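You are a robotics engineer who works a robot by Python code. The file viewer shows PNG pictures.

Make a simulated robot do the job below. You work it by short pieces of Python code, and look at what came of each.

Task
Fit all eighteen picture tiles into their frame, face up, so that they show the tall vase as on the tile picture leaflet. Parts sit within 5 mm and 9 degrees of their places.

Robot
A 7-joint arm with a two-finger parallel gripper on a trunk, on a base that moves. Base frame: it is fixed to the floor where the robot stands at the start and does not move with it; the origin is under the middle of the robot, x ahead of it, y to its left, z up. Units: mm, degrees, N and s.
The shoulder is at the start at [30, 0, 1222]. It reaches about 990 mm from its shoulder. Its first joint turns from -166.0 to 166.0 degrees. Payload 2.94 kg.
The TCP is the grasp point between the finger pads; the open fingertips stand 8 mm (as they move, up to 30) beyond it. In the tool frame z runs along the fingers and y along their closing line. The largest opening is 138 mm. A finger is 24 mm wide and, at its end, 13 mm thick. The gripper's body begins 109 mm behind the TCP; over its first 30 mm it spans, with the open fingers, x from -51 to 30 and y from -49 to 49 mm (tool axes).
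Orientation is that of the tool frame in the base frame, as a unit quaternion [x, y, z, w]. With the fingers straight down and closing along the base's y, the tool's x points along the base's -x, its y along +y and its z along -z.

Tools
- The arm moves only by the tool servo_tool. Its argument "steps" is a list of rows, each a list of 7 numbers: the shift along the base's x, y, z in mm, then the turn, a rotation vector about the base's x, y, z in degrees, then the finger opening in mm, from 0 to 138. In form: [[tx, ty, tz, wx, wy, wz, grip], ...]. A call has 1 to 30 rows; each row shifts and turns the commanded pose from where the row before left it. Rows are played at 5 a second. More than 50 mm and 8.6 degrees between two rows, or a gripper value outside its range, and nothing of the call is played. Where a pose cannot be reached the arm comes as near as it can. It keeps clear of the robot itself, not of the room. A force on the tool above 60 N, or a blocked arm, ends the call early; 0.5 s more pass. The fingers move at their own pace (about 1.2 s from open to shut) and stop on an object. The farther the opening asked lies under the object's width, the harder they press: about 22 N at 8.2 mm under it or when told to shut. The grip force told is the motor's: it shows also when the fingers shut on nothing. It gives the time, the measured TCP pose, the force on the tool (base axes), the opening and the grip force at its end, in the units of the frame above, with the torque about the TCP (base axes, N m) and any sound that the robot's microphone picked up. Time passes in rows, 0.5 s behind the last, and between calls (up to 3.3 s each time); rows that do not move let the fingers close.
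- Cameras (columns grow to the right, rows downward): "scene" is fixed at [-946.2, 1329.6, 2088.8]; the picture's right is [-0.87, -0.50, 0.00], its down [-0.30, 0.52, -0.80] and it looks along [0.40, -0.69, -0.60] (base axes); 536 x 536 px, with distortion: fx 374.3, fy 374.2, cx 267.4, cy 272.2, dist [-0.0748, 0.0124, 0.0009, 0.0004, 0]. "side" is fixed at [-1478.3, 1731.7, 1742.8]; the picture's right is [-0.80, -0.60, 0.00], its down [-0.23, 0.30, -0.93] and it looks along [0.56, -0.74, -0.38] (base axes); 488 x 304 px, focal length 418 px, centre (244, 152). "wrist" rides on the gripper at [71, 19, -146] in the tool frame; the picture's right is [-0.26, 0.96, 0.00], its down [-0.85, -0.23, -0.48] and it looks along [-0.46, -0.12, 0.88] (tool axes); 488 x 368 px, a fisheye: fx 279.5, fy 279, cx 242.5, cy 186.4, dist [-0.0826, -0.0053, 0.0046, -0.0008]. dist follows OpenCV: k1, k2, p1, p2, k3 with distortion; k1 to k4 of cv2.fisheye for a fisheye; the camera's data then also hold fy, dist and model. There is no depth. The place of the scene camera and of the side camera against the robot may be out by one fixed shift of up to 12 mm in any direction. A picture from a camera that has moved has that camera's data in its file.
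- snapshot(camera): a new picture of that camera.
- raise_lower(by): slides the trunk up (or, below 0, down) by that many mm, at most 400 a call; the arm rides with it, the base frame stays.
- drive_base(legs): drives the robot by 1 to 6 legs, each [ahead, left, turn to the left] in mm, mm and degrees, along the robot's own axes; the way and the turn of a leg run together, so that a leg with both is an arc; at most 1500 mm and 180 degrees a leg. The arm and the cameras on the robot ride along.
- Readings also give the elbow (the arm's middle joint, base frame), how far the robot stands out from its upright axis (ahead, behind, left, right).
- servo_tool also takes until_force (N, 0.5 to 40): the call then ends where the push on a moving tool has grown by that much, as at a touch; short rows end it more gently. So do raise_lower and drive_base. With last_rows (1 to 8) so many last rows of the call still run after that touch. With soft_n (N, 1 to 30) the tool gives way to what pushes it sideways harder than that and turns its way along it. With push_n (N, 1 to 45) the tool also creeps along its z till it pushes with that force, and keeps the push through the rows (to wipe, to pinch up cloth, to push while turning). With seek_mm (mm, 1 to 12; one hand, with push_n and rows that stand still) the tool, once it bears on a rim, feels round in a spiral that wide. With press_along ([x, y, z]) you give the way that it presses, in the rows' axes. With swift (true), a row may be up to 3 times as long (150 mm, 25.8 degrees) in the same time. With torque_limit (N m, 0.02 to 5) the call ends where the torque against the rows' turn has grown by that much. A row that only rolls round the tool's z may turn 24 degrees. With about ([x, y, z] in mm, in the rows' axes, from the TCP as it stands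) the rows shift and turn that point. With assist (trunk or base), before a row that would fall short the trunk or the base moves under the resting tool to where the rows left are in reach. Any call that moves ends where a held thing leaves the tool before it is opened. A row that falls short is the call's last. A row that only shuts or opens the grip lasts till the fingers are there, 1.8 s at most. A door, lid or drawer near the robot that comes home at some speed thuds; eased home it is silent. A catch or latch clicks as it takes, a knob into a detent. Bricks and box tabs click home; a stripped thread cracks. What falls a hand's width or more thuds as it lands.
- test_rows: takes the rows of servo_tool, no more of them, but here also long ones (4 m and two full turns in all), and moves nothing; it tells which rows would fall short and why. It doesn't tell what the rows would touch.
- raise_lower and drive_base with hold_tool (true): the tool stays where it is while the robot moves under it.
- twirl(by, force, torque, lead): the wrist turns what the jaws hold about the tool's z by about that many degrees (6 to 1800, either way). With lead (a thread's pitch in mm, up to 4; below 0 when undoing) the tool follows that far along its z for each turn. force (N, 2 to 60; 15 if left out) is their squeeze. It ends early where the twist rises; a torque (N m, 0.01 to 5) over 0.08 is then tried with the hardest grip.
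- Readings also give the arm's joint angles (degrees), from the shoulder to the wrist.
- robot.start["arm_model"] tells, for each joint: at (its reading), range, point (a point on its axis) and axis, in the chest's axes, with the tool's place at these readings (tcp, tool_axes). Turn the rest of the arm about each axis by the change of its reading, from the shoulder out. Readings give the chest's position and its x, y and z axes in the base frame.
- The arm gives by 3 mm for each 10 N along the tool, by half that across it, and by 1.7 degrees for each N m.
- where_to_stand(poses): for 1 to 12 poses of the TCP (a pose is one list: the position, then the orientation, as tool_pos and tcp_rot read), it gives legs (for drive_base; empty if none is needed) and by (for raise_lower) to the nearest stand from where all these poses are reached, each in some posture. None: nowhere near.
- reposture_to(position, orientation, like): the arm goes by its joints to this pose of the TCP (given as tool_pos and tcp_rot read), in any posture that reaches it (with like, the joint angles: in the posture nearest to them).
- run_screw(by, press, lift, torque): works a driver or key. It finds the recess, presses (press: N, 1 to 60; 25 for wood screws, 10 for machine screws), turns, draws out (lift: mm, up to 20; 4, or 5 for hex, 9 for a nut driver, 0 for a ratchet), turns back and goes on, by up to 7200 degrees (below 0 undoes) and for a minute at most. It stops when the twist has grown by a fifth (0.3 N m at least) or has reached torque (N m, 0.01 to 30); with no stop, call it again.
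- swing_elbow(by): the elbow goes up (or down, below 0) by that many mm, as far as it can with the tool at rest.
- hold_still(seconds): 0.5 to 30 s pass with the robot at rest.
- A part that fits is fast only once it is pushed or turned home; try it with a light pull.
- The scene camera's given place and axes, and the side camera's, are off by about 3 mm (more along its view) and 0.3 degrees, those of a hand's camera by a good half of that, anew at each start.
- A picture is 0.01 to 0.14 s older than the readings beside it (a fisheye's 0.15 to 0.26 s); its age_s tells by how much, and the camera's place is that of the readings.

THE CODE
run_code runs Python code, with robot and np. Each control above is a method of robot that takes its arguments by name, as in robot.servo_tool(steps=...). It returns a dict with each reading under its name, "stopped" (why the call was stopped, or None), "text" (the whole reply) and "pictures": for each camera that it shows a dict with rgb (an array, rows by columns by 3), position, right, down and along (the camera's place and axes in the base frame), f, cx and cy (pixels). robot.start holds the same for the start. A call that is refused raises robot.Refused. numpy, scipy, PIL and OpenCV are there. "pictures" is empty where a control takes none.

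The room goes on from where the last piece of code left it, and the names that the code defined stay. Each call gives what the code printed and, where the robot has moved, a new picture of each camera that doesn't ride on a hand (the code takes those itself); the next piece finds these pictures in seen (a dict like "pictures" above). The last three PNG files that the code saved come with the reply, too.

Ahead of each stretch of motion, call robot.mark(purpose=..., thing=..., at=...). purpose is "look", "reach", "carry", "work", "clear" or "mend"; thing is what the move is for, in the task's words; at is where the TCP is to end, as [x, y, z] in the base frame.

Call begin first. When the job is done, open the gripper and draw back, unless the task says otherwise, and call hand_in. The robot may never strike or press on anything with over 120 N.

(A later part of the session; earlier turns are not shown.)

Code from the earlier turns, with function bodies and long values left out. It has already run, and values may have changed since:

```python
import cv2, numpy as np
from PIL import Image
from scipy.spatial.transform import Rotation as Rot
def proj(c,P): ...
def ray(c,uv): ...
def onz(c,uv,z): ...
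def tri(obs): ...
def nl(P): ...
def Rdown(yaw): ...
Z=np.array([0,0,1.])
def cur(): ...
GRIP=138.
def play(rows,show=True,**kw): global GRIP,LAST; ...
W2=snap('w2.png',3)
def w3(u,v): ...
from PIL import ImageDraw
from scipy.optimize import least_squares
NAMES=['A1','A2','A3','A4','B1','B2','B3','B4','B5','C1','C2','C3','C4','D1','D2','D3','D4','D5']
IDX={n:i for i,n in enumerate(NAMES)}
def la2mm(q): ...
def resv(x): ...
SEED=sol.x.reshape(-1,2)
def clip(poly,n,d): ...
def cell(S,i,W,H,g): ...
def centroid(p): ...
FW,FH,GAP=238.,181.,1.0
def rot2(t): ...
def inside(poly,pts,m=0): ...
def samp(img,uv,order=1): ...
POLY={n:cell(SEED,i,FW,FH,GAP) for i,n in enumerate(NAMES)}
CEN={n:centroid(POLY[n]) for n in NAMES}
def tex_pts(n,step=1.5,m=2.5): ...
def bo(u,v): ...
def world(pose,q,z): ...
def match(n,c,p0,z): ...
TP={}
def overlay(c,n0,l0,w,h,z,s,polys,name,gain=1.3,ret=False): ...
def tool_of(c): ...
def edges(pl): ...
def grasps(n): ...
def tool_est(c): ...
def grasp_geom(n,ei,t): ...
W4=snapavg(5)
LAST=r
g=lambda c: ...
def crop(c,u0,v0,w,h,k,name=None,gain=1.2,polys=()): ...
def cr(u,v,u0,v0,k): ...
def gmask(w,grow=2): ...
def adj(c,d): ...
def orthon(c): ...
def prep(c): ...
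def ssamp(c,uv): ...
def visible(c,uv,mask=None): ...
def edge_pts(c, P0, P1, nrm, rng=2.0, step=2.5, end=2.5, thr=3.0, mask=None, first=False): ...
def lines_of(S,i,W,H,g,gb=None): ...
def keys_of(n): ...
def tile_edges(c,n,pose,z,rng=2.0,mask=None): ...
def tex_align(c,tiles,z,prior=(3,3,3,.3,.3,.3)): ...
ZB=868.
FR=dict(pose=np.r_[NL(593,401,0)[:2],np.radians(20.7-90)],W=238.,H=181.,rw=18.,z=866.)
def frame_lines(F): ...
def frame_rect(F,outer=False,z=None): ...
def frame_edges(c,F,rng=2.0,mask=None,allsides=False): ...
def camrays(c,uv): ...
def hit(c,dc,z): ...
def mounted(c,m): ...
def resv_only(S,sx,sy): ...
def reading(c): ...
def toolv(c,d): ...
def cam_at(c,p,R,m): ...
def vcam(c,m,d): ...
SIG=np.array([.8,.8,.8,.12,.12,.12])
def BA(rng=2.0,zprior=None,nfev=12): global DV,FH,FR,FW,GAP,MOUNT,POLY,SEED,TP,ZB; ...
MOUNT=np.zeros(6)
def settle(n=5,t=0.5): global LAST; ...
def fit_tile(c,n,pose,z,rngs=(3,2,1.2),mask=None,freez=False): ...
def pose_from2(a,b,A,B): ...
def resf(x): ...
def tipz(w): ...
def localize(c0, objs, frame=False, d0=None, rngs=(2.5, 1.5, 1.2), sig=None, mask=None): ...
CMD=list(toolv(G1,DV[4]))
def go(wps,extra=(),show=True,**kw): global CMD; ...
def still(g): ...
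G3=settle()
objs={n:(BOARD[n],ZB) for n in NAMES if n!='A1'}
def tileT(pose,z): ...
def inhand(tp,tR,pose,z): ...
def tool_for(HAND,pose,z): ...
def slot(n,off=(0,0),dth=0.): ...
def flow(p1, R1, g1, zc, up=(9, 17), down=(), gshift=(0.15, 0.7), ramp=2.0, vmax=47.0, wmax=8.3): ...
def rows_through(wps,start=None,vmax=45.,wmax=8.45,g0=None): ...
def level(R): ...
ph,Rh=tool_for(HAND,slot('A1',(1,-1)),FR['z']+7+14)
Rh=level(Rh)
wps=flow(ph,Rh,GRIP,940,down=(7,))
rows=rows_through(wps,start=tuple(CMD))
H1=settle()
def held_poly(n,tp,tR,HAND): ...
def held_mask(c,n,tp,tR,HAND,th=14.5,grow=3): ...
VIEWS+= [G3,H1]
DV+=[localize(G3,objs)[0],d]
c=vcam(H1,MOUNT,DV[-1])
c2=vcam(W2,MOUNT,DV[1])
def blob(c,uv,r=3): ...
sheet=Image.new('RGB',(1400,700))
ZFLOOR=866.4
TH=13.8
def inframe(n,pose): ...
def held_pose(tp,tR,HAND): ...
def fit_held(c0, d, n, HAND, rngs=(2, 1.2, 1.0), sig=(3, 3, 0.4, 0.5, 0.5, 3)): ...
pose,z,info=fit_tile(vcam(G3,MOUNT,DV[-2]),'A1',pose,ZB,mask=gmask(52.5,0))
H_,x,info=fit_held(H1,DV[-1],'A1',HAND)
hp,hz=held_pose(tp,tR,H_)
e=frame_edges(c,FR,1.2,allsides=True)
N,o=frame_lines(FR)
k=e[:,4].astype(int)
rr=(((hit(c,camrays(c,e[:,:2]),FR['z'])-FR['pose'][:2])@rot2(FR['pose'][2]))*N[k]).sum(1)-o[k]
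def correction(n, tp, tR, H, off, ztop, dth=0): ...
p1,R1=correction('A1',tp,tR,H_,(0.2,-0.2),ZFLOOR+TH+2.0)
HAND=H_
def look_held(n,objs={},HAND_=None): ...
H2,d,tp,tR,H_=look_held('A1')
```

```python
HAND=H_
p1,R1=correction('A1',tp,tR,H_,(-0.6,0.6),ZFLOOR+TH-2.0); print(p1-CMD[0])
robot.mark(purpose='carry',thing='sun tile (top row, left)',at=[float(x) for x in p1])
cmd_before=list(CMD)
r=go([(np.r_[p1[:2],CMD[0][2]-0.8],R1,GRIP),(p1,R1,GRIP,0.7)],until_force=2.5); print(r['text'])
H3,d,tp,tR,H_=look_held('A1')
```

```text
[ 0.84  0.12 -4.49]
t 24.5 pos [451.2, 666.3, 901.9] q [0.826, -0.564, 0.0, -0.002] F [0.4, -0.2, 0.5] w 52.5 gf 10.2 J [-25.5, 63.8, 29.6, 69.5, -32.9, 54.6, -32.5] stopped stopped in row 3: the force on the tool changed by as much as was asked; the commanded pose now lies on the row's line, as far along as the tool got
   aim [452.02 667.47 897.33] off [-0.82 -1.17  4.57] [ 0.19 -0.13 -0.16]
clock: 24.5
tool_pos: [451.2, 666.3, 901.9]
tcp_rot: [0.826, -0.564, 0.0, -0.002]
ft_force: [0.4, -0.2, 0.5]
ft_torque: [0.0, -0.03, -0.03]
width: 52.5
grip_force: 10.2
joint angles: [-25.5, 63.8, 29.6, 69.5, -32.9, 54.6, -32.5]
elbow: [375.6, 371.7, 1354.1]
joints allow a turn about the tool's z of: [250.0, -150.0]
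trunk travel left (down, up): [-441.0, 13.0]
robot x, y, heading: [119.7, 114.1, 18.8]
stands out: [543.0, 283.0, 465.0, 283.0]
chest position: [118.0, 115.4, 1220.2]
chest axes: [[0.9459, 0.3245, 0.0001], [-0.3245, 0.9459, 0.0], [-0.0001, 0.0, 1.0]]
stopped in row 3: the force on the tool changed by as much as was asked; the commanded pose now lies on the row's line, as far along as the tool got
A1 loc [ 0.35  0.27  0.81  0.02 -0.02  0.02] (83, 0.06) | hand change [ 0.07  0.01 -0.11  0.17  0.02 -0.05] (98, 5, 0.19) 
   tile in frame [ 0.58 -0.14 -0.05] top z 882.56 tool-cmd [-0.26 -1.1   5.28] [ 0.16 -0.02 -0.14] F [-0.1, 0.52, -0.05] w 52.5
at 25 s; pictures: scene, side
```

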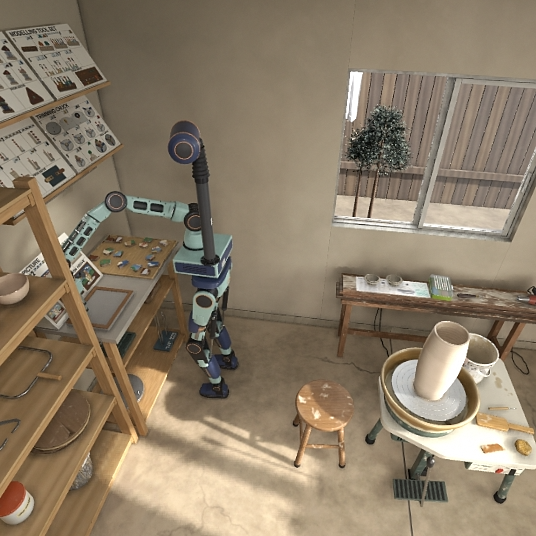

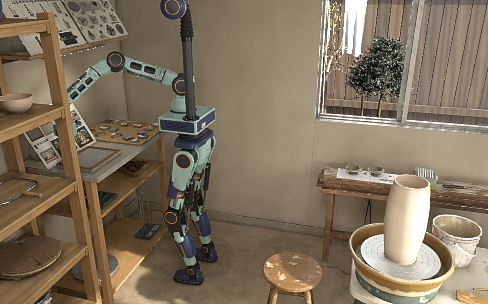

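```python
CMD=[np.r_[CMD[0][:2],901.6],CMD[1]]; HAND=H_
ZT=882.5
p1,R1=correction('A1',tp,tR,H_,(-0.9,0.9),ZT); print(p1-CMD[0])
robot.mark(purpose='carry',thing='sun tile (top row, left)',at=[float(x) for x in p1])
r=go([(p1,R1,GRIP,1.2)])
H4,d,tp,tR,H_=look_held('A1'); print(LAST['chest position'],LAST['ft_torque'])
crop(vcam(H4,MOUNT,d),150,90,190,150,6,'c.png',gain=1.5,polys=[(frame_rect(FR),(255,255,0))]);
```

```text
[ 0.45  1.76 -0.06]
t 25.6 pos [451.4, 667.7, 901.9] q [0.825, -0.565, 0.0, -0.002] F [0.1, 0.0, -0.4] w 52.5 gf 10.4 J [-25.6, 64.1, 29.6, 68.9, -32.8, 54.9, -32.6] stopped None
   aim [452.47 669.22 901.54] off [-1.07 -1.52  0.36] [ 0.19 -0.13 -0.37]
A1 loc [ 1.29 -0.11  0.75 -0.01 -0.07  0.01] (82, 0.08) | hand change [ 0.02 -0.01 -0.09  0.15  0.07  0.04] (98, 5, 0.19) 
   tile in frame [-0.4   0.95 -0.1 ] top z 882.59 tool-cmd [-0.07 -1.54  1.01] [ 0.17 -0.03 -0.2 ] F [0.56, -0.22, 0.4] w 52.5
[118.1, 115.4, 1220.2] [0.01, -0.01, 0.03]
at 26 s; pictures: scene, side, c.png
```

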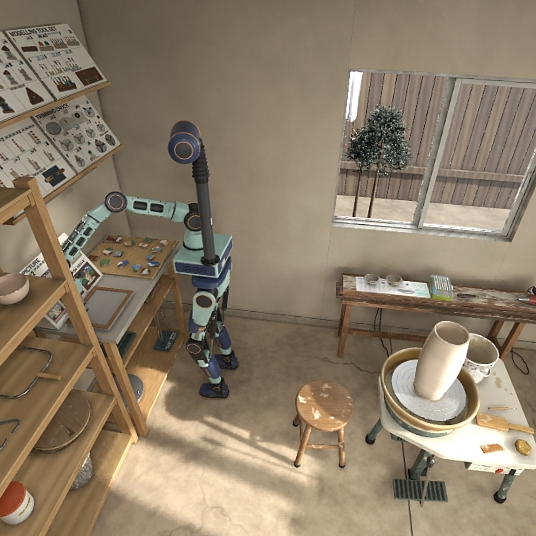

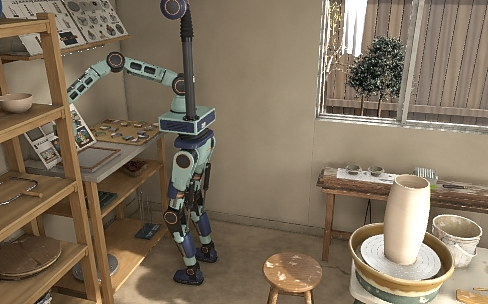

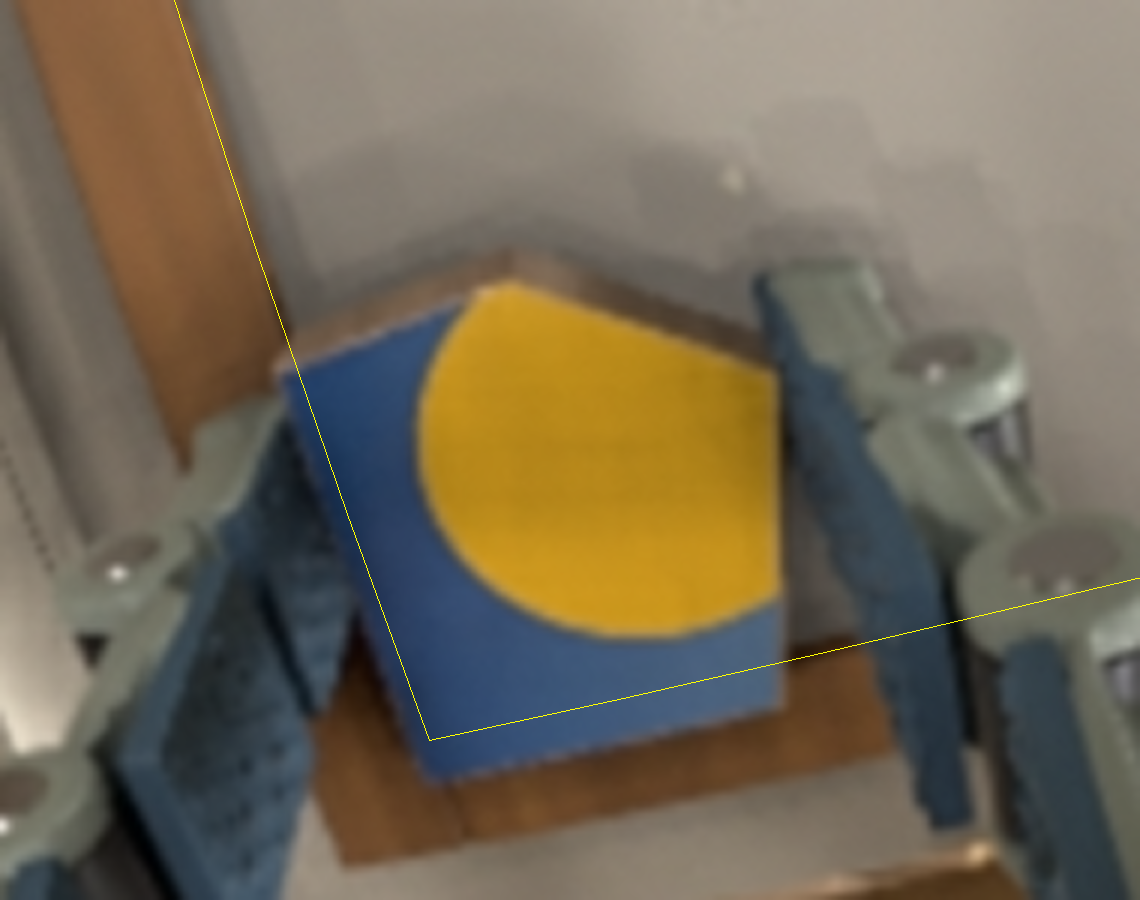

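```python
robot.mark(purpose='clear',thing='sun tile (top row, left)',at=[float(x) for x in CMD[0]])
r=go([],extra=[still(63)])
PLACED={}; hp,hz=held_pose(tp,tR,H_); PLACED['A1']=hp; BOARD={n:TP[n].copy() for n in NAMES if n!='A1'}
def survey(c0,d0=None,rngs=(2.5,1.5,1.1),show=True):
    # tool offset, frame place stays; refits the placed tiles that are well in view
    d=np.zeros(6) if d0 is None else d0
    d,info=localize(c0,{n:(p,ZT) for n,p in PLACED.items()},frame=True,d0=d,rngs=(3,2))
    names=list(PLACED); P0=np.array([PLACED[n] for n in names]); P=P0.copy(); NF,oF=frame_lines(FR)
    LN={n:lines_of(SEED,IDX[n],FW,FH,GAP) for n in names}
    for rng in rngs[1:]:
        c=vcam(c0,MOUNT,d); obs=[]
        for i,n in enumerate(names):
            e=tile_edges(c,n,P[i],ZT,rng)
            if len(e)>3: k=e[:,4].astype(int); obs.append((i,LN[n][0][k],LN[n][1][k],camrays(c,e[:,:2]),e[:,2]))
        e=frame_edges(c,FR,rng); k=e[:,4].astype(int); fo=(NF[k],oF[k],camrays(c,e[:,:2]),e[:,2])
        def res(x):
            cc=vcam(c0,MOUNT,x[:6]); Q=x[6:].reshape(-1,3)
            r=[((((hit(cc,dc,ZT)-Q[i,:2])@rot2(Q[i,2])+CEN[names[i]])*N).sum(1)-o)/mm/0.3 for i,N,o,dc,mm in obs]
            r.append(((((hit(cc,fo[2],FR['z'])-FR['pose'][:2])@rot2(FR['pose'][2]))*fo[0]).sum(1)-fo[1])/fo[3]/0.25)
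            r=np.concatenate(r)
            return np.r_[np.sign(r)*np.sqrt(np.log1p(r*r))*0.7,x[:6]/SIG,((Q-P0)/[.7,.7,.015]).ravel()]
        s=least_squares(res,np.r_[d,P.ravel()],x_scale=np.r_[np.ones(6),np.tile([1,1,.03],len(names))]); d=s.x[:6]; P=s.x[6:].reshape(-1,3)
    return d,{n:P[i].copy() for i,n in enumerate(names)}
R1_=settle(); d,P=survey(R1_); print(d,{n:inframe(n,p) for n,p in P.items()},fit_tile(vcam(R1_,MOUNT,d),'A1',P['A1'],ZT,freez=True)); PLACED.update(P)
def sep(A,B):
    best=-1e9
    for P,Q in((A,B),(B,A)):
        t,nr,L=edges(P); ok=L>1e-6
        best=max(best,((Q@nr[ok].T).min(0)-(P[ok]*nr[ok]).sum(1)).max())
    return best
def outline(n,pose): return world(pose,POLY[n]-CEN[n],0)[:,:2]
def finger_rects(pose,gc,ga,w):
    m=np.array([np.cos(ga),np.sin(ga)]); a=np.array([-m[1],m[0]]); out=[]
    for s_ in(1,-1):
        q=np.array([gc+s_*(m*(w/2+u)+a*v) for u,v in[(0,-12),(13,-12),(13,12),(0,12)]]); out.append(world(pose,q,0)[:,:2])
    return out
CANDS=dict(A2=[(1,-5)],A3=[(1,6),(0,-3),(3,3)],A4=[(1,12),(2,-8)],B1=[(0,-10),(1,12)],B2=[(1,3),(2,1),(4,-4)],B3=[(0,0),(3,2)],B4=[(2,-3),(4,5),(0,2),(5,-2)],B5=[(2,2),(1,-8),(3,11)],
C1=[(1,0),(0,10),(0,0)],C2=[(2,-2),(4,5)],C3=[(1,-3),(5,-3),(0,-6)],C4=[(1,7),(5,-7)],D1=[(0,-2),(2,2)],D2=[(3,8),(0,-11)],D3=[(0,-1),(4,4)],D4=[(0,7),(1,-9)],D5=[(2,-9),(1,13)])
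for n,cs in CANDS.items():
    later=NAMES[IDX[n]+1:]; earlier=NAMES[:IDX[n]]
    for ei,t in cs:
        gc,ga,gw=grasp_geom(n,ei,t)
        cl=min([sep(f,outline(m,BOARD[m])) for f in finger_rects(BOARD[n],gc,ga,gw+12) for m in later]+[99])
        pl=min(sep(f,outline(m,slot(m))) for f in finger_rects(slot(n),gc,ga,gw+6) for m in earlier)
        ps=(np.degrees(ga+BOARD[n][2])-90+90)%180-90; da=(np.degrees(slot(n)[2]-BOARD[n][2])+180)%360-180
        print(n,ei,t,'w %.1f pick room %.0f place room %.0f  yaw %.0f turn %.0f'%(gw,cl,pl,ps,da),nl(world(BOARD[n],gc[None],0)[0]).round())
```

```text
t 26.7 pos [451.0, 667.8, 901.9] q [0.826, -0.564, -0.001, -0.001] F [0.3, 1.3, -0.2] w 62.8 gf 0.1 J [-25.6, 64.0, 29.6, 69.0, -32.8, 54.8, -32.6] stopped None
   aim [452.47 669.22 901.54] off [-1.47 -1.42  0.36] [ 0.16  0.03 -0.21]
[ 1.18 -0.24  0.88  0.04 -0.09  0.01] {'A1': array([0.72, 0.12, 0.71])} (array([451.87, 679.47,  -1.19]), np.float64(880.0797689533066), (68, 0.14, 5))
A2 1 -5 w 45.4 pick room 28 place room 28  yaw 84 turn -153 [664.  49.]
A3 1 6 w 43.9 pick room -3 place room 7  yaw 4 turn 106 [864.  87.]
A3 0 -3 w 52.7 pick room 25 place room -18  yaw -74 turn 106 [860.  88.]
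A3 3 3 w 52.7 pick room 14 place room 7  yaw -35 turn 106 [855.  87.]
A4 1 12 w 45.0 pick room 2 place room 10  yaw 26 turn 85 [497.  24.]
A4 2 -8 w 61.3 pick room 9 place room -15  yaw -52 turn 85 [486.   9.]
B1 0 -10 w 49.5 pick room 26 place room 10  yaw 40 turn -5 [722. -42.]
B1 1 12 w 44.5 pick room 13 place room -15  yaw -75 turn -5 [730. -26.]
B2 1 3 w 58.2 pick room 32 place room -15  yaw -52 turn -44 [ 523. -119.]
B2 2 1 w 61.3 pick room 6 place room -15  yaw 30 turn -44 [ 527. -125.]
B2 4 -4 w 59.3 pick room 8 place room -12  yaw -18 turn -44 [ 527. -115.]
B3 0 0 w 41.0 pick room -1 place room -16  yaw 12 turn 11 [ 626. -156.]
B3 3 2 w 41.1 pick room -2 place room -15  yaw 9 turn 11 [ 624. -157.]
B4 2 -3 w 47.8 pick room 45 place room -15  yaw 14 turn -74 [534. -44.]
B4 4 5 w 49.5 pick room 42 place room -13  yaw -7 turn -74 [536. -42.]
B4 0 2 w 43.7 pick room 68 place room -16  yaw -86 turn -74 [530. -38.]
B4 5 -2 w 52.6 pick room 40 place room -14  yaw 52 turn -74 [528. -39.]
B5 2 2 w 48.5 pick room 3 place room -15  yaw -88 turn 107 [568.  67.]
B5 1 -8 w 53.7 pick room 24 place room -15  yaw 23 turn 107 [555.  72.]
B5 3 11 w 55.7 pick room 21 place room -13  yaw -8 turn 107 [552.  67.]
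C1 1 0 w 37.9 pick room 47 place room -15  yaw 19 turn -87 [ 623. -215.]
C1 0 10 w 49.8 pick room 30 place room 1  yaw -76 turn -87 [ 625. -204.]
C1 0 0 w 49.6 pick room 38 place room 5  yaw -76 turn -87 [ 624. -214.]
C2 2 -2 w 56.9 pick room 54 place room -15  yaw -86 turn -156 [809. -57.]
C2 4 5 w 62.4 pick room 16 place room -15  yaw -7 turn -156 [811. -60.]
C3 1 -3 w 57.3 pick room 42 place room -15  yaw 45 turn 54 [ 713. -159.]
C3 5 -3 w 54.8 pick room 14 place room -16  yaw 81 turn 54 [ 719. -157.]
C3 0 -6 w 61.6 pick room 46 place room -16  yaw -26 turn 54 [ 714. -154.]
C4 1 7 w 53.0 pick room 41 place room -15  yaw 31 turn 67 [771.  58.]
C4 5 -7 w 53.0 pick room 21 place room -14  yaw 59 turn 67 [773.  53.]
D1 0 -2 w 47.1 pick room -9 place room -16  yaw -66 turn -3 [ 864. -177.]
D1 2 2 w 47.1 pick room -9 place room -15  yaw -70 turn -3 [ 863. -177.]
D2 3 8 w 54.5 pick room 99 place room -19  yaw -23 turn 176 [506.  85.]
D2 0 -11 w 45.5 pick room 99 place room -14  yaw -65 turn 176 [496.  79.]
D3 0 -1 w 49.4 pick room 99 place room -12  yaw 5 turn 106 [ 515. -205.]
D3 4 4 w 50.3 pick room 99 place room -15  yaw -84 turn 106 [ 516. -196.]
D4 0 7 w 48.6 pick room 99 place room -12  yaw -75 turn -174 [ 805. -175.]
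D4 1 -9 w 54.1 pick room 99 place room -13  yaw 30 turn -174 [ 819. -185.]
D5 2 -9 w 54.0 pick room 99 place room -15  yaw -55 turn 2 [858.  13.]
D5 1 13 w 46.6 pick room 99 place room -19  yaw 19 turn 2 [870.  27.]
at 27 s; pictures: scene, side
```

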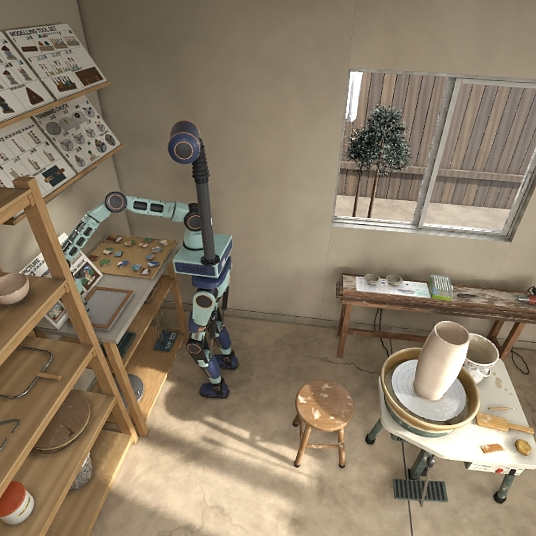

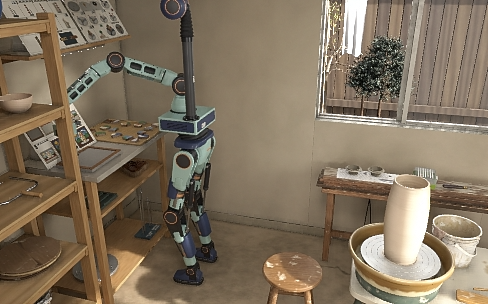

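```python
print(LAST['mean force'])
d,info=localize(R1_,{},frame=True); tp,tR=toolv(R1_,d); print(d,info)
Hf,x,info=fit_held(R1_,d,'A1',H_,rngs=(3,2,1.2,1),sig=(5,5,5,5,5,5)); hp,hz=held_pose(tp,tR,Hf); print(x,info,inframe('A1',hp),hz,(tR*Hf[1]).apply([0,0,1]))
d4,info=localize(H4,{},frame=True); tp4,tR4=toolv(H4,d4)
Hf4,x,info=fit_held(H4,d4,'A1',H_,rngs=(3,2,1.2,1),sig=(5,5,5,5,5,5)); hp4,hz4=held_pose(tp4,tR4,Hf4); print(x,info,inframe('A1',hp4),hz4,(tR4*Hf4[1]).apply([0,0,1]))
sheet=Image.new('RGB',(1400,700)); sheet.paste(crop(H4,175,110,140,140,5,gain=1.6),(0,0)); sheet.paste(crop(R1_,175,110,140,140,5,gain=1.6),(700,0)); sheet.save('c.png')
```

```text
[0.0, -0.24, 0.1]
[ 1.18 -0.08  0.69 -0.01 -0.05  0.03] (85, 0.09)
[ 0.2   0.36  2.73  1.22  0.9  -0.49] (117, 5, 0.14) [-0.28  0.5   0.39] 879.9044170480427 [-0.04  0.    1.  ]
[ 0.17  0.07 -0.54  0.9   0.54 -0.1 ] (98, 5, 0.17) [-0.23  0.88 -0.02] 883.1262009091803 [-0.04 -0.    1.  ]
at 27 s; pictures: c.png
```

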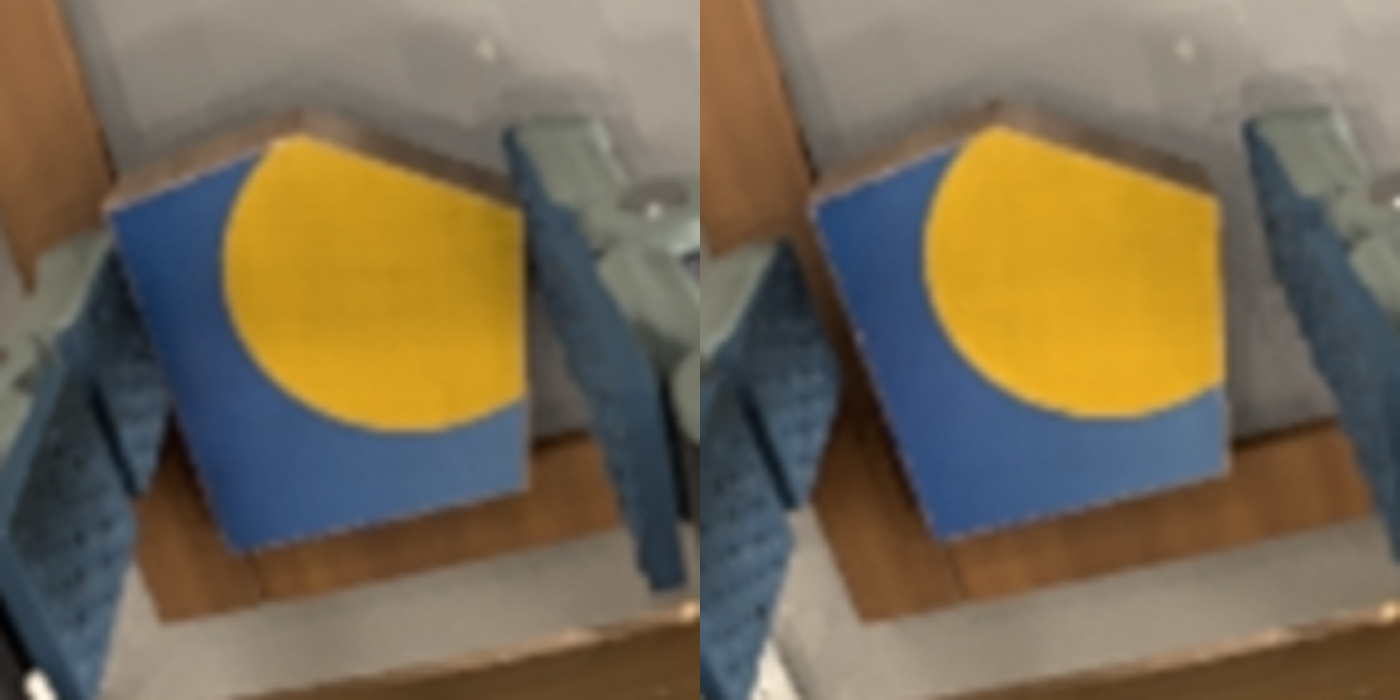

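```python
tp3,tR3=toolv(G3,DV[5]); c3=vcam(G3,MOUNT,DV[5]); p3=fit_tile(c3,'A1',pose,ZB,mask=gmask(52.5,0))[0]; H3_=inhand(tp3,tR3,p3,ZB)
Hf3,x,info=fit_held(G3,DV[5],'A1',H3_,rngs=(2,1.2,1),sig=(5,5,5,5,5,5)); print('on board',x,info,held_pose(tp3,tR3,Hf3)[1],tR3.inv().apply((tR3*Hf3[1]).apply([0,0,1]))*57.3)
print('held',tR4.inv().apply((tR4*Hf4[1]).apply([0,0,1]))*57.3,Hf4[0],Hf3[0]); print('released',tR.inv().apply((tR*Hf[1]).apply([0,0,1]))*57.3,Hf[0])
# side faces: bottom edge of the tile, held and released
for nm,c0,dd,HH in(('held',H4,d4,Hf4),('released',R1_,d,Hf)):
    c=vcam(c0,MOUNT,dd); t_,R_=toolv(c0,dd); P=held_poly('A1',t_,R_,HH); t,nr,L=edges(P[:,:2])
    for i in range(5):
        n3=np.r_[nr[i],0]; v=c['position']-P[i]
        if v@n3/v[2]>0.15:
            uv,res_,gm=edge_pts(c,P[i]-14*Z,P[(i+1)%5]-14*Z,-Z,rng=4,thr=1.0,mask=gmask(c0['width'],0))
            if len(uv)>3:
                dd_=ray(c,uv); tt=((P[i]+n3*0.25-c['position'])@n3)/(dd_@n3); print(nm,i,round(v@n3/v[2],2),(c['position'][2]+tt*dd_[:,2]).round(1))
```

```text
on board [ 0.13 -0.05 -0.1  -0.83 -0.35 -0.22] (99, 5, 0.1) 868.8316690315374 [  0.25  -0.62 -57.3 ]
held [ -0.9    1.83 -57.26] [-11.5   -3.96  19.46] [-11.35  -4.09  20.27]
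released [ -1.24   2.15 -57.25] [-11.47  -3.67  22.73]
held 0 0.3 [870.1 871.3 871.4 870.5 870.4 869.1 870.7 870.7]
held 4 0.32 [870.5 870.5 871.  871.3 870.8 870.8 870.9 870.5 871.1 870.9]
released 0 0.29 [866.8 866.6 867.6 867.7 867.5 868.1 867.2 866.6]
released 4 0.32 [867.2 867.5 867.4 867.4 867.8 867.5 867.5 866.8 867.7 868.4]
at 27 s; pictures: none, as the robot has not moved
```

```python
ZT=880.0; TH=13.0; ZRIMTOUCH=902.6
PLACED['A1']=held_pose(tp,tR,Hf)[0]; d,P=survey(R1_); PLACED.update(P); print(inframe('A1',PLACED['A1']))
CMD=[np.array([452.47,669.22,901.54])+[-0.2,-1.0,0.3],CMD[1]]   # re-based after the stop by force
def yaw_of(R): x=R.apply([1,0,0]); return np.degrees(np.arctan2(-x[1],-x[0]))
PSI=yaw_of(CMD[1]); print(PSI)
def turn_to(psi):
    # rotation vector that takes the commanded yaw to psi (unwrapped)
    R1=Rdown(psi); return (R1,np.array([0,0,psi-PSI],float))
def board_objs(skip=()): return {n:(p,ZB) for n,p in BOARD.items() if n not in skip}
def approach(n,ei,t,psi_near,hz,label,margin=14,zc=945,up=(8,15),dry=False,purpose='reach'):
    global PSI,CURG,G_
    gc,ga,gw=grasp_geom(n,ei,t); pw=world(BOARD[n],gc[None],0)[0]
    psi=np.degrees(ga+BOARD[n][2])-90; psi+=180*np.round((psi_near-psi)/180)
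    pg=np.r_[pw[:2],ZB+hz]; g1=gw+margin
    if abs(g1-GRIP)<3.2: g1=GRIP if GRIP>g1-1.5 else GRIP+3.2
    wps=flow(pg,turn_to(psi),g1,zc,up=up,down=(15,9,4))
    rows=rows_through(wps,start=tuple(CMD)); t_=robot.test_rows(steps=rows[:30])['text']
    print(n,'grasp',pg,'yaw %.1f w %.1f rows %d'%(psi,gw,len(rows)),t_)
    if dry or 'every row is in reach' not in t_: return None
    robot.mark(purpose=purpose,thing=label,at=[float(x) for x in pg])
    r=go(wps); PSI=psi; CURG=dict(n=n,gw=gw,pg=pg,psi=psi,hz=hz,label=label,gc=gc)
    return check_grasp()
def check_grasp():
    global G_
    n=CURG['n']; G_=settle(4); d,info=localize(G_,board_objs(),rngs=(3,2,1.2)); tp,tR=toolv(G_,d)
    pose,z,inf2=fit_tile(vcam(G_,MOUNT,d),n,BOARD[n],ZB,rngs=(1.5,1.2),freez=True,mask=gmask(G_['width'],0))
    err=Rdown(CURG['psi']).inv().apply(tp-CURG['pg'])
    print('   loc',d,info,'error in tool axes',err,'tool-cmd',tp-CMD[0],(tR*CMD[1].inv()).as_rotvec(degrees=True),'tile',pose-BOARD[n],round(z,1),inf2,'F',LAST['mean force'])
    G_['d']=d; return err
def flow(p1,R1,g1,zc,up=(9,17),down=(),gshift=0.15,ramp=2.0,vmax=47.,wmax=8.35):
    p0,R0_=CMD; g0=GRIP; wps=[]; z=p0[2]
    for u in up: z+=u; wps.append((np.r_[p0[:2],z],R0_,g0,60))
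    z1=p1[2]+sum(down)
    if isinstance(R1,Rot): dw=(R1*R0_.inv()).as_rotvec(degrees=True)
    else: dw=np.array(R1[1],float); R1=R1[0]
    rest=(R1*(Rot.from_rotvec(dw,degrees=True)*R0_).inv()).as_rotvec(degrees=True)
    D=np.linalg.norm(p1[:2]-p0[:2]); A=np.linalg.norm(dw)
    for N in range(2,60):
        k=np.arange(N)+.5; w=np.minimum(1,np.minimum(k/ramp,(N-k)/(ramp+.5))); s=np.cumsum(w)/w.sum()
        wr=np.minimum(1,np.minimum(k/1.0,(N-k)/1.0)); sr=np.cumsum(wr)/wr.sum()
        zz=z+(z1-z)*s+max(0,zc-(z+z1)/2)*np.abs(np.sin(np.pi*np.arange(1,N+1)/N))**0.7
        st=np.hypot(D*w/w.sum(),np.diff(np.r_[z,zz]))
        if st.max()<=vmax and (A*wr/wr.sum()).max()<=wmax: break
    zz[-1]=z1; kg=int(N*gshift)
    for i in range(N):
        wps.append((np.r_[p0[:2]+(p1[:2]-p0[:2])*s[i],zz[i]],Rot.from_rotvec(rest*sr[i],degrees=True)*Rot.from_rotvec(dw*sr[i],degrees=True)*R0_,g1 if i>=kg else g0,60))
    z=z1
    for u in down: z-=u; wps.append((np.r_[p1[:2],z],R1,g1,60))
    return wps
err=approach('A2',1,-5,84,23.0,'vase-rim tile (top row, second)',up=(10,18))
crop(vcam(G_,MOUNT,G_['d']),130,70,230,180,3,'c.png');
```

```text
[0.09 0.7  0.9 ]
111.55965411526796
A2 grasp [609.52 267.31 891.74] yaw 83.8 w 45.4 rows 17 every row is in reach
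t 31.0 pos [607.3, 266.9, 893.7] q [-0.668, 0.745, 0.001, -0.001] F [0.4, -0.4, 0.3] w 59.7 gf 0.0 J [18.7, 47.5, 21.6, 105.0, -29.6, 33.2, -43.1] stopped None
   aim [609.52 267.31 891.74] off [-2.22 -0.41  1.96] [ 0.01  0.16 -0.05]
   loc [ 0.61 -0.98 -0.84  0.05  0.11  0.05] (421, 0.18) error in tool axes [ 1.05  1.5  -1.43] tool-cmd [-1.61 -0.89  1.43] [0.04 0.16 0.01] tile [-0.25 -0.27  0.01] 869.4 (63, 0.1, 5) F [-0.21, 0.29, 0.27]
at 32 s; pictures: scene, side, c.png
```

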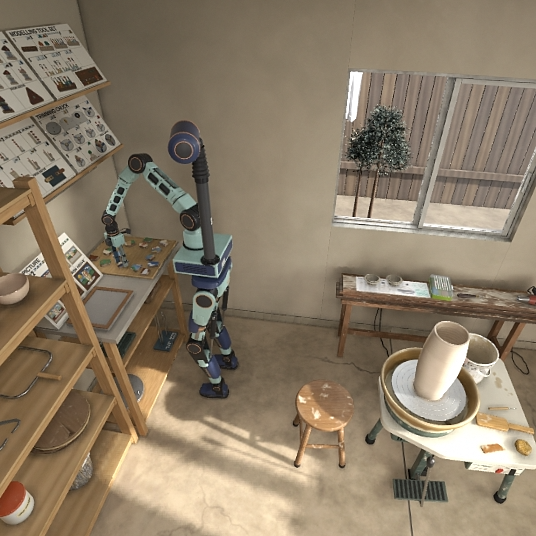

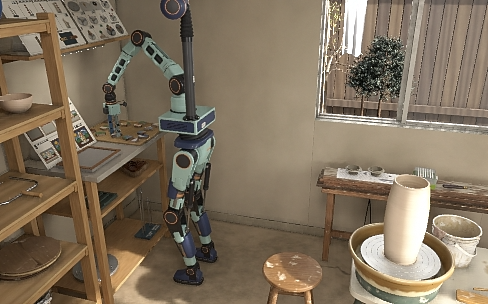

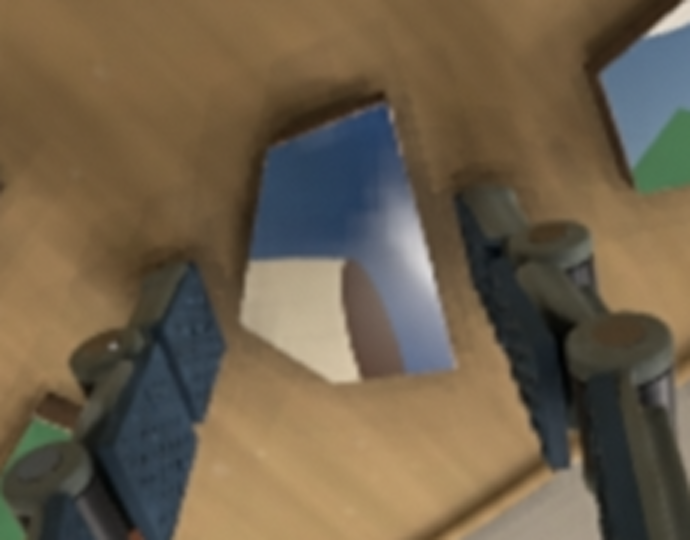

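```python
def close(fix=None,squeeze=4.5):
    global G_,HAND
    n=CURG['n']; wps=[]; extra=[still(CURG['gw']-squeeze)]
    if fix is not None: wps=[(CMD[0]+fix,CMD[1],GRIP)]; extra=[still(GRIP)]+extra
    r=go(wps,extra=extra,show=False)
    G_=settle(4); d,info=localize(G_,board_objs([n]),rngs=(3,2,1.2)); tp,tR=toolv(G_,d); G_['d']=d; G_['on_board']=[m for m in BOARD if m!=n]
    m0=gmask(G_['width'],0); c=vcam(G_,MOUNT,d)
    pose,z,inf2=fit_tile(c,n,BOARD[n],ZB,rngs=(3,2,1.2),mask=m0); zf=fit_tile(c,n,pose,ZB,rngs=(1.2,),mask=m0,freez=True)[1]
    HAND=inhand(tp,tR,pose,ZB); dp=pose-BOARD[n]
    print(n,'closed: w',LAST['width'],'(model %.1f)'%CURG['gw'],'force',LAST['grip_force'],'F',LAST['mean force'],'tile moved',dp[:2],round(np.degrees(dp[2]),1),'z',round(zf,1),inf2,'in hand',HAND[0])
    return abs(LAST['width']-CURG['gw'])<2.0 and LAST['grip_force']>5 and np.linalg.norm(dp[:2])<5
from scipy.optimize import minimize
def rim_gap(n,pose):
    q=(outline(n,pose)-FR['pose'][:2])@rot2(FR['pose'][2]); return np.array([FR['W']/2+q[:,0].min(),FR['W']/2-q[:,0].max(),FR['H']/2-q[:,1].max(),FR['H']/2+q[:,1].min()])
def gaps(n,pose):
    A=outline(n,pose); return {m:sep(A,outline(m,p)) for m,p in PLACED.items() if m!=n and np.linalg.norm(p[:2]-pose[:2])<85}
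def target(n,want=(-0.4,0.8),gmin=1.0,rmin=1.2):
    def cost(x):
        p=slot(n,x[:2],x[2]); g=np.array(list(gaps(n,p).values()))
        return ((x[:2]-want)**2).sum()+2*x[2]**2+30*(np.minimum(g-gmin,0)**2).sum()+30*(np.minimum(rim_gap(n,p)-rmin,0)**2).sum()
    x=minimize(cost,[want[0],want[1],0],method='Nelder-Mead',options=dict(xatol=.02,fatol=1e-3,initial_simplex=np.r_[want,0]+np.r_[np.zeros((1,3)),np.eye(3)*.7])).x
    return x
def entry(n,x,clear=2.7,rmax=4.0,rim=None):
    # least shift from the target that leaves 'clear' to every neighbour
    best=None
    for r in np.arange(0,rmax+.01,.25):
        for a in np.radians(np.arange(0,360,10)):
            o=x[:2]+r*np.array([np.cos(a),np.sin(a)]); p=slot(n,o,x[2]); g=min(gaps(n,p).values())
            if rim is not None: g=min(g,rim_gap(n,p).min()+(clear-rim))
            sc_=min(g,clear)-0.02*r
            if best is None or sc_>best[0]: best=(sc_,o)
    return best[1]
def carry(clear=2.7,rim=None,zc=950):
    global PSI,TGT,ENT
    n=CURG['n']; TGT=target(n); ENT=entry(n,TGT,clear,rim=rim)
    ph,Rh=tool_for(HAND,slot(n,ENT,TGT[2]),ZT+TH+5); psi=yaw_of(Rh); psi=PSI+((psi-PSI+180)%360-180)
    if 'place_yaw' in CURG: psi+=360*np.round((CURG['place_yaw']-psi)/360)
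    ph=np.r_[slot(n,ENT,TGT[2])[:2],ZT+TH+5]-Rdown(psi).apply(HAND[0])
    wps=flow(ph,turn_to(psi),GRIP,zc,up=(9,18),down=(8,4))
    rows=rows_through(wps,start=tuple(CMD)); t_=robot.test_rows(steps=rows[:30])['text']
    print(n,'target',TGT,'entry',ENT,'hover',ph,'yaw %.1f rows %d'%(psi,len(rows)),t_)
    if 'every row is in reach' not in t_: return False
    robot.mark(purpose='carry',thing=CURG['label'],at=[float(x) for x in ph])
    r=go(wps); PSI=psi
    if r['stopped']: return False
    look(); return True
def look(update=True):
    global L_,HAND,TPV
    n=CURG['n']; c0=settle(5); tp,tR=reading(c0)
    c0['mask']=c0['mask']|held_mask(vcam(c0,MOUNT,np.zeros(6)),n,tp,tR,HAND); c0['on_board']=[]
    d,P=survey(c0); c0['d']=d; c0['held']=n; L_=c0
    mv={m:inframe(m,P[m])-inframe(m,PLACED[m]) for m in P}
    if update: PLACED.update(P)
    HAND,x,info2=fit_held(c0,d,n,HAND,rngs=(2.5,1.5,1.0),sig=(3,3,.3,.25,.25,3)); tp,tR=toolv(c0,d); TPV=(tp,tR); hp,hz=held_pose(tp,tR,HAND)
    loose=fit_held(c0,d,n,HAND,rngs=(1.2,),sig=(5,5,5,5,5,5))[1]
    c0['placed']={m:p.copy() for m,p in PLACED.items()}
    print('   loc',d,'hand change',x,info2,'loose',loose[2:5],'\n   neighbours moved',{m:v.round(1).tolist() for m,v in mv.items() if np.abs(v).max()>0.35},
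      '\n   in frame',inframe(n,hp),'top z %.2f tool z %.2f'%(hz,tp[2]),'gaps',{m:round(float(g),1) for m,g in gaps(n,hp).items() if g<8},'rim',rim_gap(n,hp).round(1),'\n   tool-cmd',tp-CMD[0],(tR*CMD[1].inv()).as_rotvec(degrees=True),'F',LAST['mean force'],'w',LAST['width'])
def show(c0=None,name='c.png',held=True,box=(90,30,310,260),k=3):
    c0=L_ if c0 is None else c0; c=vcam(c0,MOUNT,c0['d']); polys=[(world(p,POLY[m]-CEN[m],ZT),(0,255,0)) for m,p in PLACED.items()]+[(frame_rect(FR),(255,255,0))]
    if held: polys.append((held_poly(CURG['n'],*toolv(c0,c0['d']),HAND),(0,255,255)))
    crop(c,*box,k,name,gain=1.4,polys=polys)
if close(fix=np.array([1.6,0.9,-1.2])):
    del BOARD['A2']; carry(rim=2.5); show()
```

```text
A2 closed: w 45.3 (model 45.4) force 10.5 F [0.13, -0.14, 0.0] tile moved [ 0.45 -0.21] 0.1 z 869.3 (47, 0.14, 5) in hand [ 5.44  5.47 23.42]
A2 target [-0.07  0.61 -0.  ] entry [ 2.03 -1.16] hover [475.3  612.1  921.42] yaw -69.1 rows 24 every row is in reach
t 38.4 pos [474.3, 610.8, 921.6] q [0.566, 0.824, -0.002, 0.001] F [-0.3, 0.8, -1.6] w 45.3 gf 10.6 J [-45.5, 54.1, -13.2, 80.2, 14.3, 47.5, 115.7] stopped None
   aim [475.3  612.1  921.42] off [-1.   -1.3   0.18] [-0.25  0.04  0.15]
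   loc [ 0.76  0.83  0.63 -0.05 -0.16  0.07] hand change [-0.46  0.16  0.24 -0.03  0.17 -0.63] (82, 5, 0.37) loose [ 1.78 -0.16  0.18] 
   neighbours moved {'A1': [-0.8, 0.3, 0.4]} 
   in frame [ 3.24 -1.7   0.9 ] top z 897.65 tool z 921.33 gaps {'A1': 4.7} rim [ 62.  107.6   3.  130.7] 
   tool-cmd [-0.44 -0.87 -0.1 ] [-0.25 -0.22  0.27] F [0.02, 0.13, -0.13] w 45.3
at 39 s; pictures: scene, side, c.png
```

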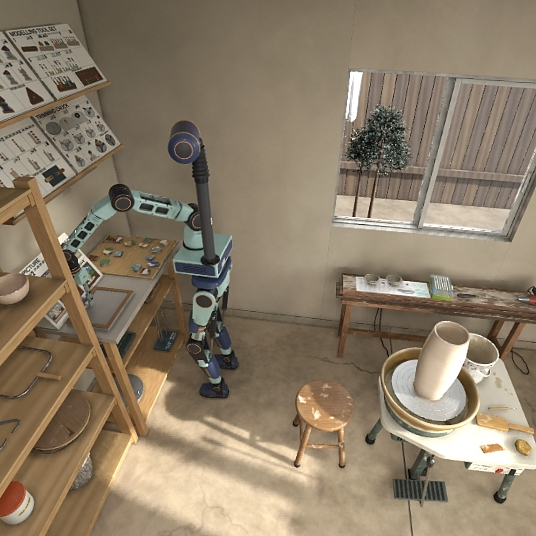

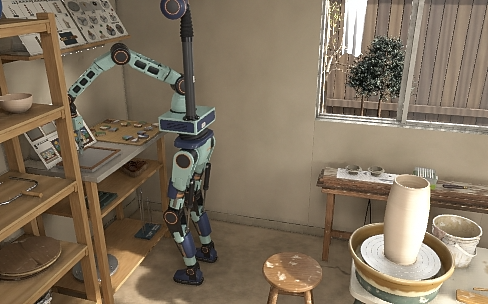

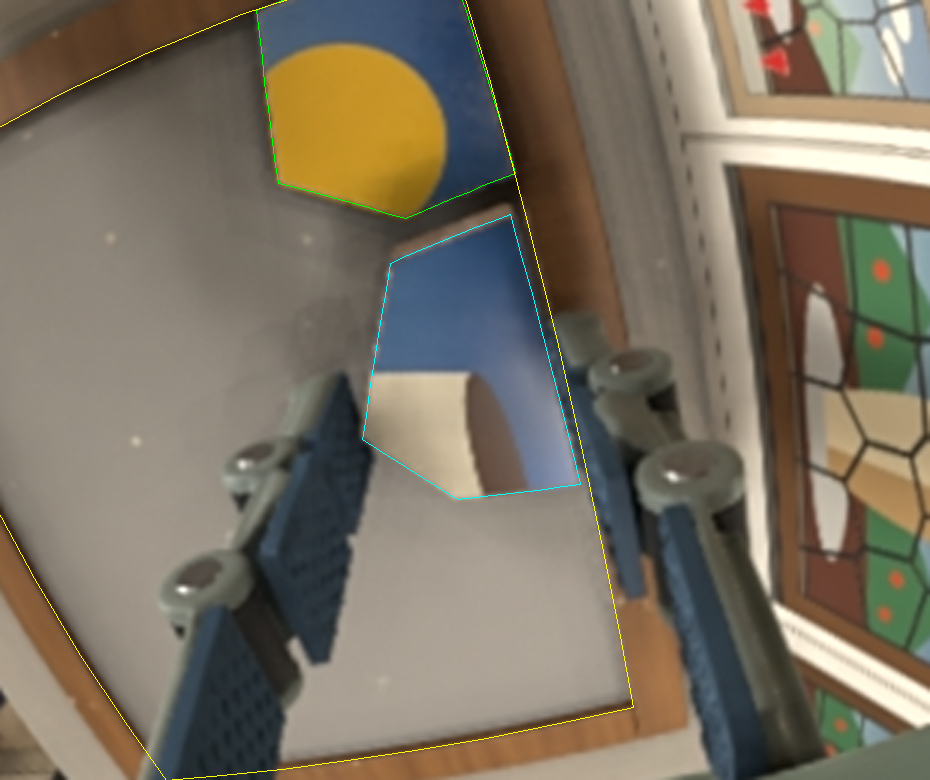

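```python
c=vcam(L_,MOUNT,L_['d']); P=held_poly('A2',*TPV,HAND)
im=crop(c,195,60,110,145,8,gain=1.9); dr=ImageDraw.Draw(im)
for Q,col in((P,(0,255,255)),(world(PLACED['A1'],POLY['A1']-CEN['A1'],ZT),(0,255,0))):
  for i in range(len(Q)):
    for x in proj(c,np.linspace(Q[i],Q[(i+1)%len(Q)],9)):
        x=(x-[195,60]+.5)*8-.5; dr.ellipse([x[0]-1.5,x[1]-1.5,x[0]+1.5,x[1]+1.5],fill=col)
im.save('c.png')
```

```text
at 39 s; pictures: c.png
```

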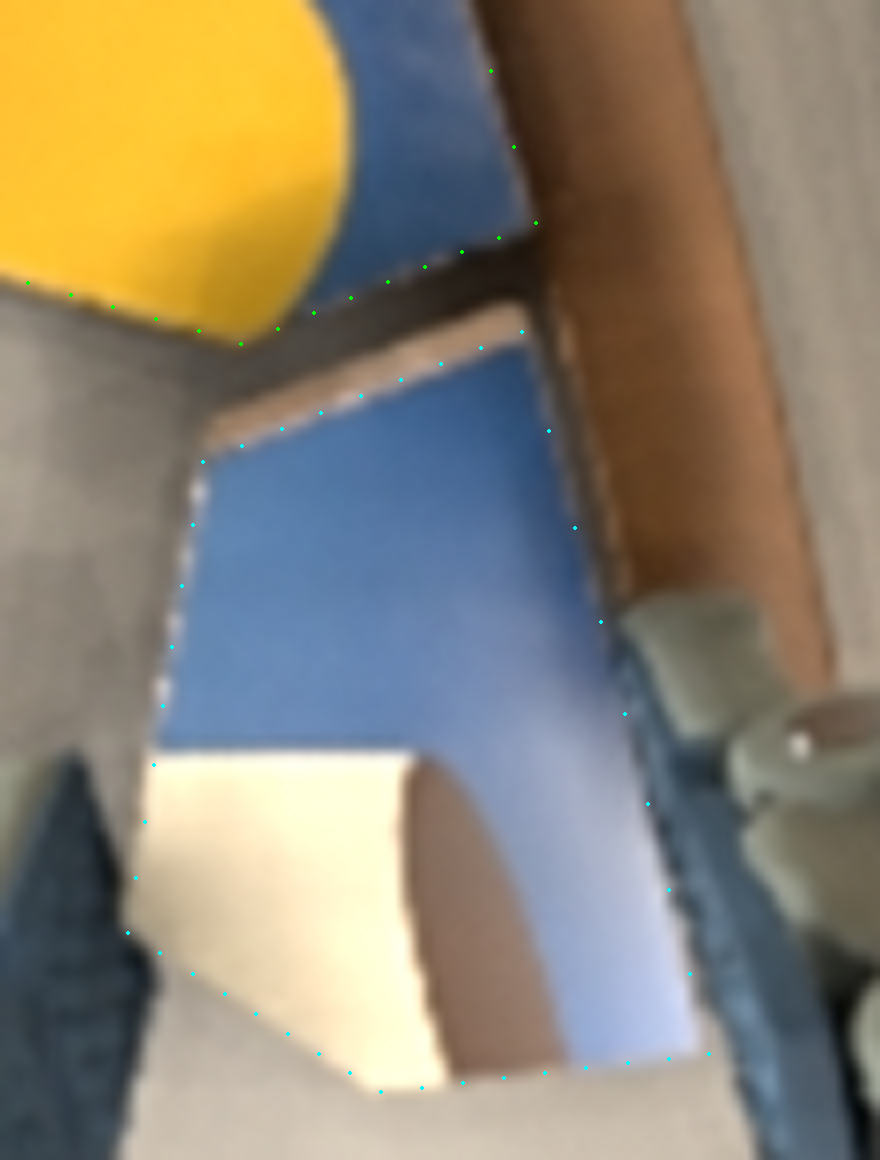

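```python
def rebase(r,start,rows):
    # after a stop: the commanded pose lies on the row's line, as far as the tool got
    global CMD
    import re
    k=int(re.search(r'row (\d+)',r['stopped']).group(1)); p,R=start
    for w in rows[:k-1]: p=p+np.array(w[:3]); R=Rot.from_rotvec(w[3:6],degrees=True)*R
    w=np.array(rows[k-1][:3]); f=np.clip((np.array(r['tool_pos'])-p)@w/max(w@w,1e-9),-3,1)
    CMD=[p+f*w,Rot.from_rotvec(np.array(rows[k-1][3:6])*np.clip(f,0,1),degrees=True)*R]
def go(wps,extra=(),show=True,**kw):
    global CMD
    start=tuple(CMD); rows=rows_through(wps,start=start)+list(extra)
    r=play(rows,show=False,**kw)
    p,R=CMD
    for w in rows: p=p+np.array(w[:3]); R=Rot.from_rotvec(w[3:6],degrees=True)*R
    CMD=[p,R]
    if r['stopped']: print('STOPPED',r['stopped']); rebase(r,start,rows)
    if r.get('sound') or 'sound' in r['text'] or 'heard' in r['text']: print(r['text'])
    if show: print('   t',r['clock'],'J',r['joint angles'],'off',np.array(r['tool_pos'])-CMD[0],'F',r['ft_force'],'w',r['width'],'chest z',r['chest position'][2])
    return r
def lower(ztop,off=None,dth=None,force=4.5):
    n=CURG['n']; off=ENT if off is None else off
    p1,R1=correction(n,*TPV,HAND,off,ztop,TGT[2] if dth is None else dth); p0=CMD[0]
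    robot.mark(purpose='carry',thing=CURG['label'],at=[float(x) for x in p1])
    r=go([(np.r_[p1[:2],p0[2]-2],R1,GRIP),(p1,R1,GRIP,3.0)],until_force=force); look(); return r
def slide(ztop=None,x=None):
    n=CURG['n']; x=TGT if x is None else x; hz=held_pose(*TPV,HAND)[1]
    p1,R1=correction(n,*TPV,HAND,x[:2],hz if ztop is None else ztop,x[2])
    robot.mark(purpose='carry',thing=CURG['label'],at=[float(v) for v in p1])
    r=go([(p1,R1,GRIP,1.6)]); look(); return r
def target(n,want=(-0.8,1.0),gmin=0.8,rmin=1.1):
    def cost(x):
        p=slot(n,x[:2],x[2]); g=np.array(list(gaps(n,p).values()))
        return ((x[:2]-want)**2).sum()+2*x[2]**2+30*(np.minimum(g-gmin,0)**2).sum()+30*(np.minimum(rim_gap(n,p)-rmin,0)**2).sum()
    return minimize(cost,[want[0],want[1],0],method='Nelder-Mead',options=dict(xatol=.02,fatol=1e-3,initial_simplex=np.r_[want,0]+np.r_[np.zeros((1,3)),np.eye(3)*.7])).x
print(inframe('A1',PLACED['A1']))
TGT=target('A2'); ENT=entry('A2',TGT,2.7,rim=2.4); print(TGT,ENT)
r=lower(ZT+1.5)
if not r['stopped']:
    TGT=target('A2'); print(TGT); slide(ZT+0.8)
show()
```

```text
[-0.71  0.95  1.27]
[-0.81  0.71 -0.  ] [ 1.29 -1.06]
   t 40.6 J [-45.6, 56.1, -13.2, 79.2, 14.9, 46.4, 116.6] off [-1.1  -0.71 -0.57] F [-0.4, -0.4, -0.2] w 45.3 chest z 1220.9
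   loc [ 0.15  1.19 -0.37  0.03  0.05  0.05] hand change [ 0.74 -0.13 -0.29  0.05 -0.09  1.7 ] (86, 5, 0.23) loose [-2.63 -0.67  1.72] 
   neighbours moved {} 
   in frame [-0.95 -1.18 -1.81] top z 880.66 tool z 904.03 gaps {'A1': 0.4} rim [ 58.6 111.    1.9 130.9] 
   tool-cmd [-0.95  0.49 -1.24] [-0.1  -0.12  0.16] F [0.09, -0.3, -1.0] w 45.3
[-0.81  0.71 -0.  ]
   t 41.9 J [-45.2, 56.3, -12.8, 78.7, 14.4, 46.7, 115.1] off [-1.24 -0.05 -0.71] F [0.5, 0.0, -0.8] w 45.3 chest z 1220.9
   loc [ 0.58  0.33 -0.51 -0.03  0.07  0.08] hand change [ 0.11  0.08 -0.28  0.06 -0.08 -0.04] (85, 5, 0.19) loose [-2.41 -0.48  1.63] 
   neighbours moved {} 
   in frame [-0.79  1.02 -0.03] top z 881.18 tool z 904.29 gaps {'A1': 1.0} rim [ 58.2 111.4   0.8 133.3] 
   tool-cmd [-0.66  0.48 -1.13] [-0.18 -0.07  0.09] F [-0.21, 0.0, -0.24] w 45.3
at 42 s; pictures: scene, side, c.png
```

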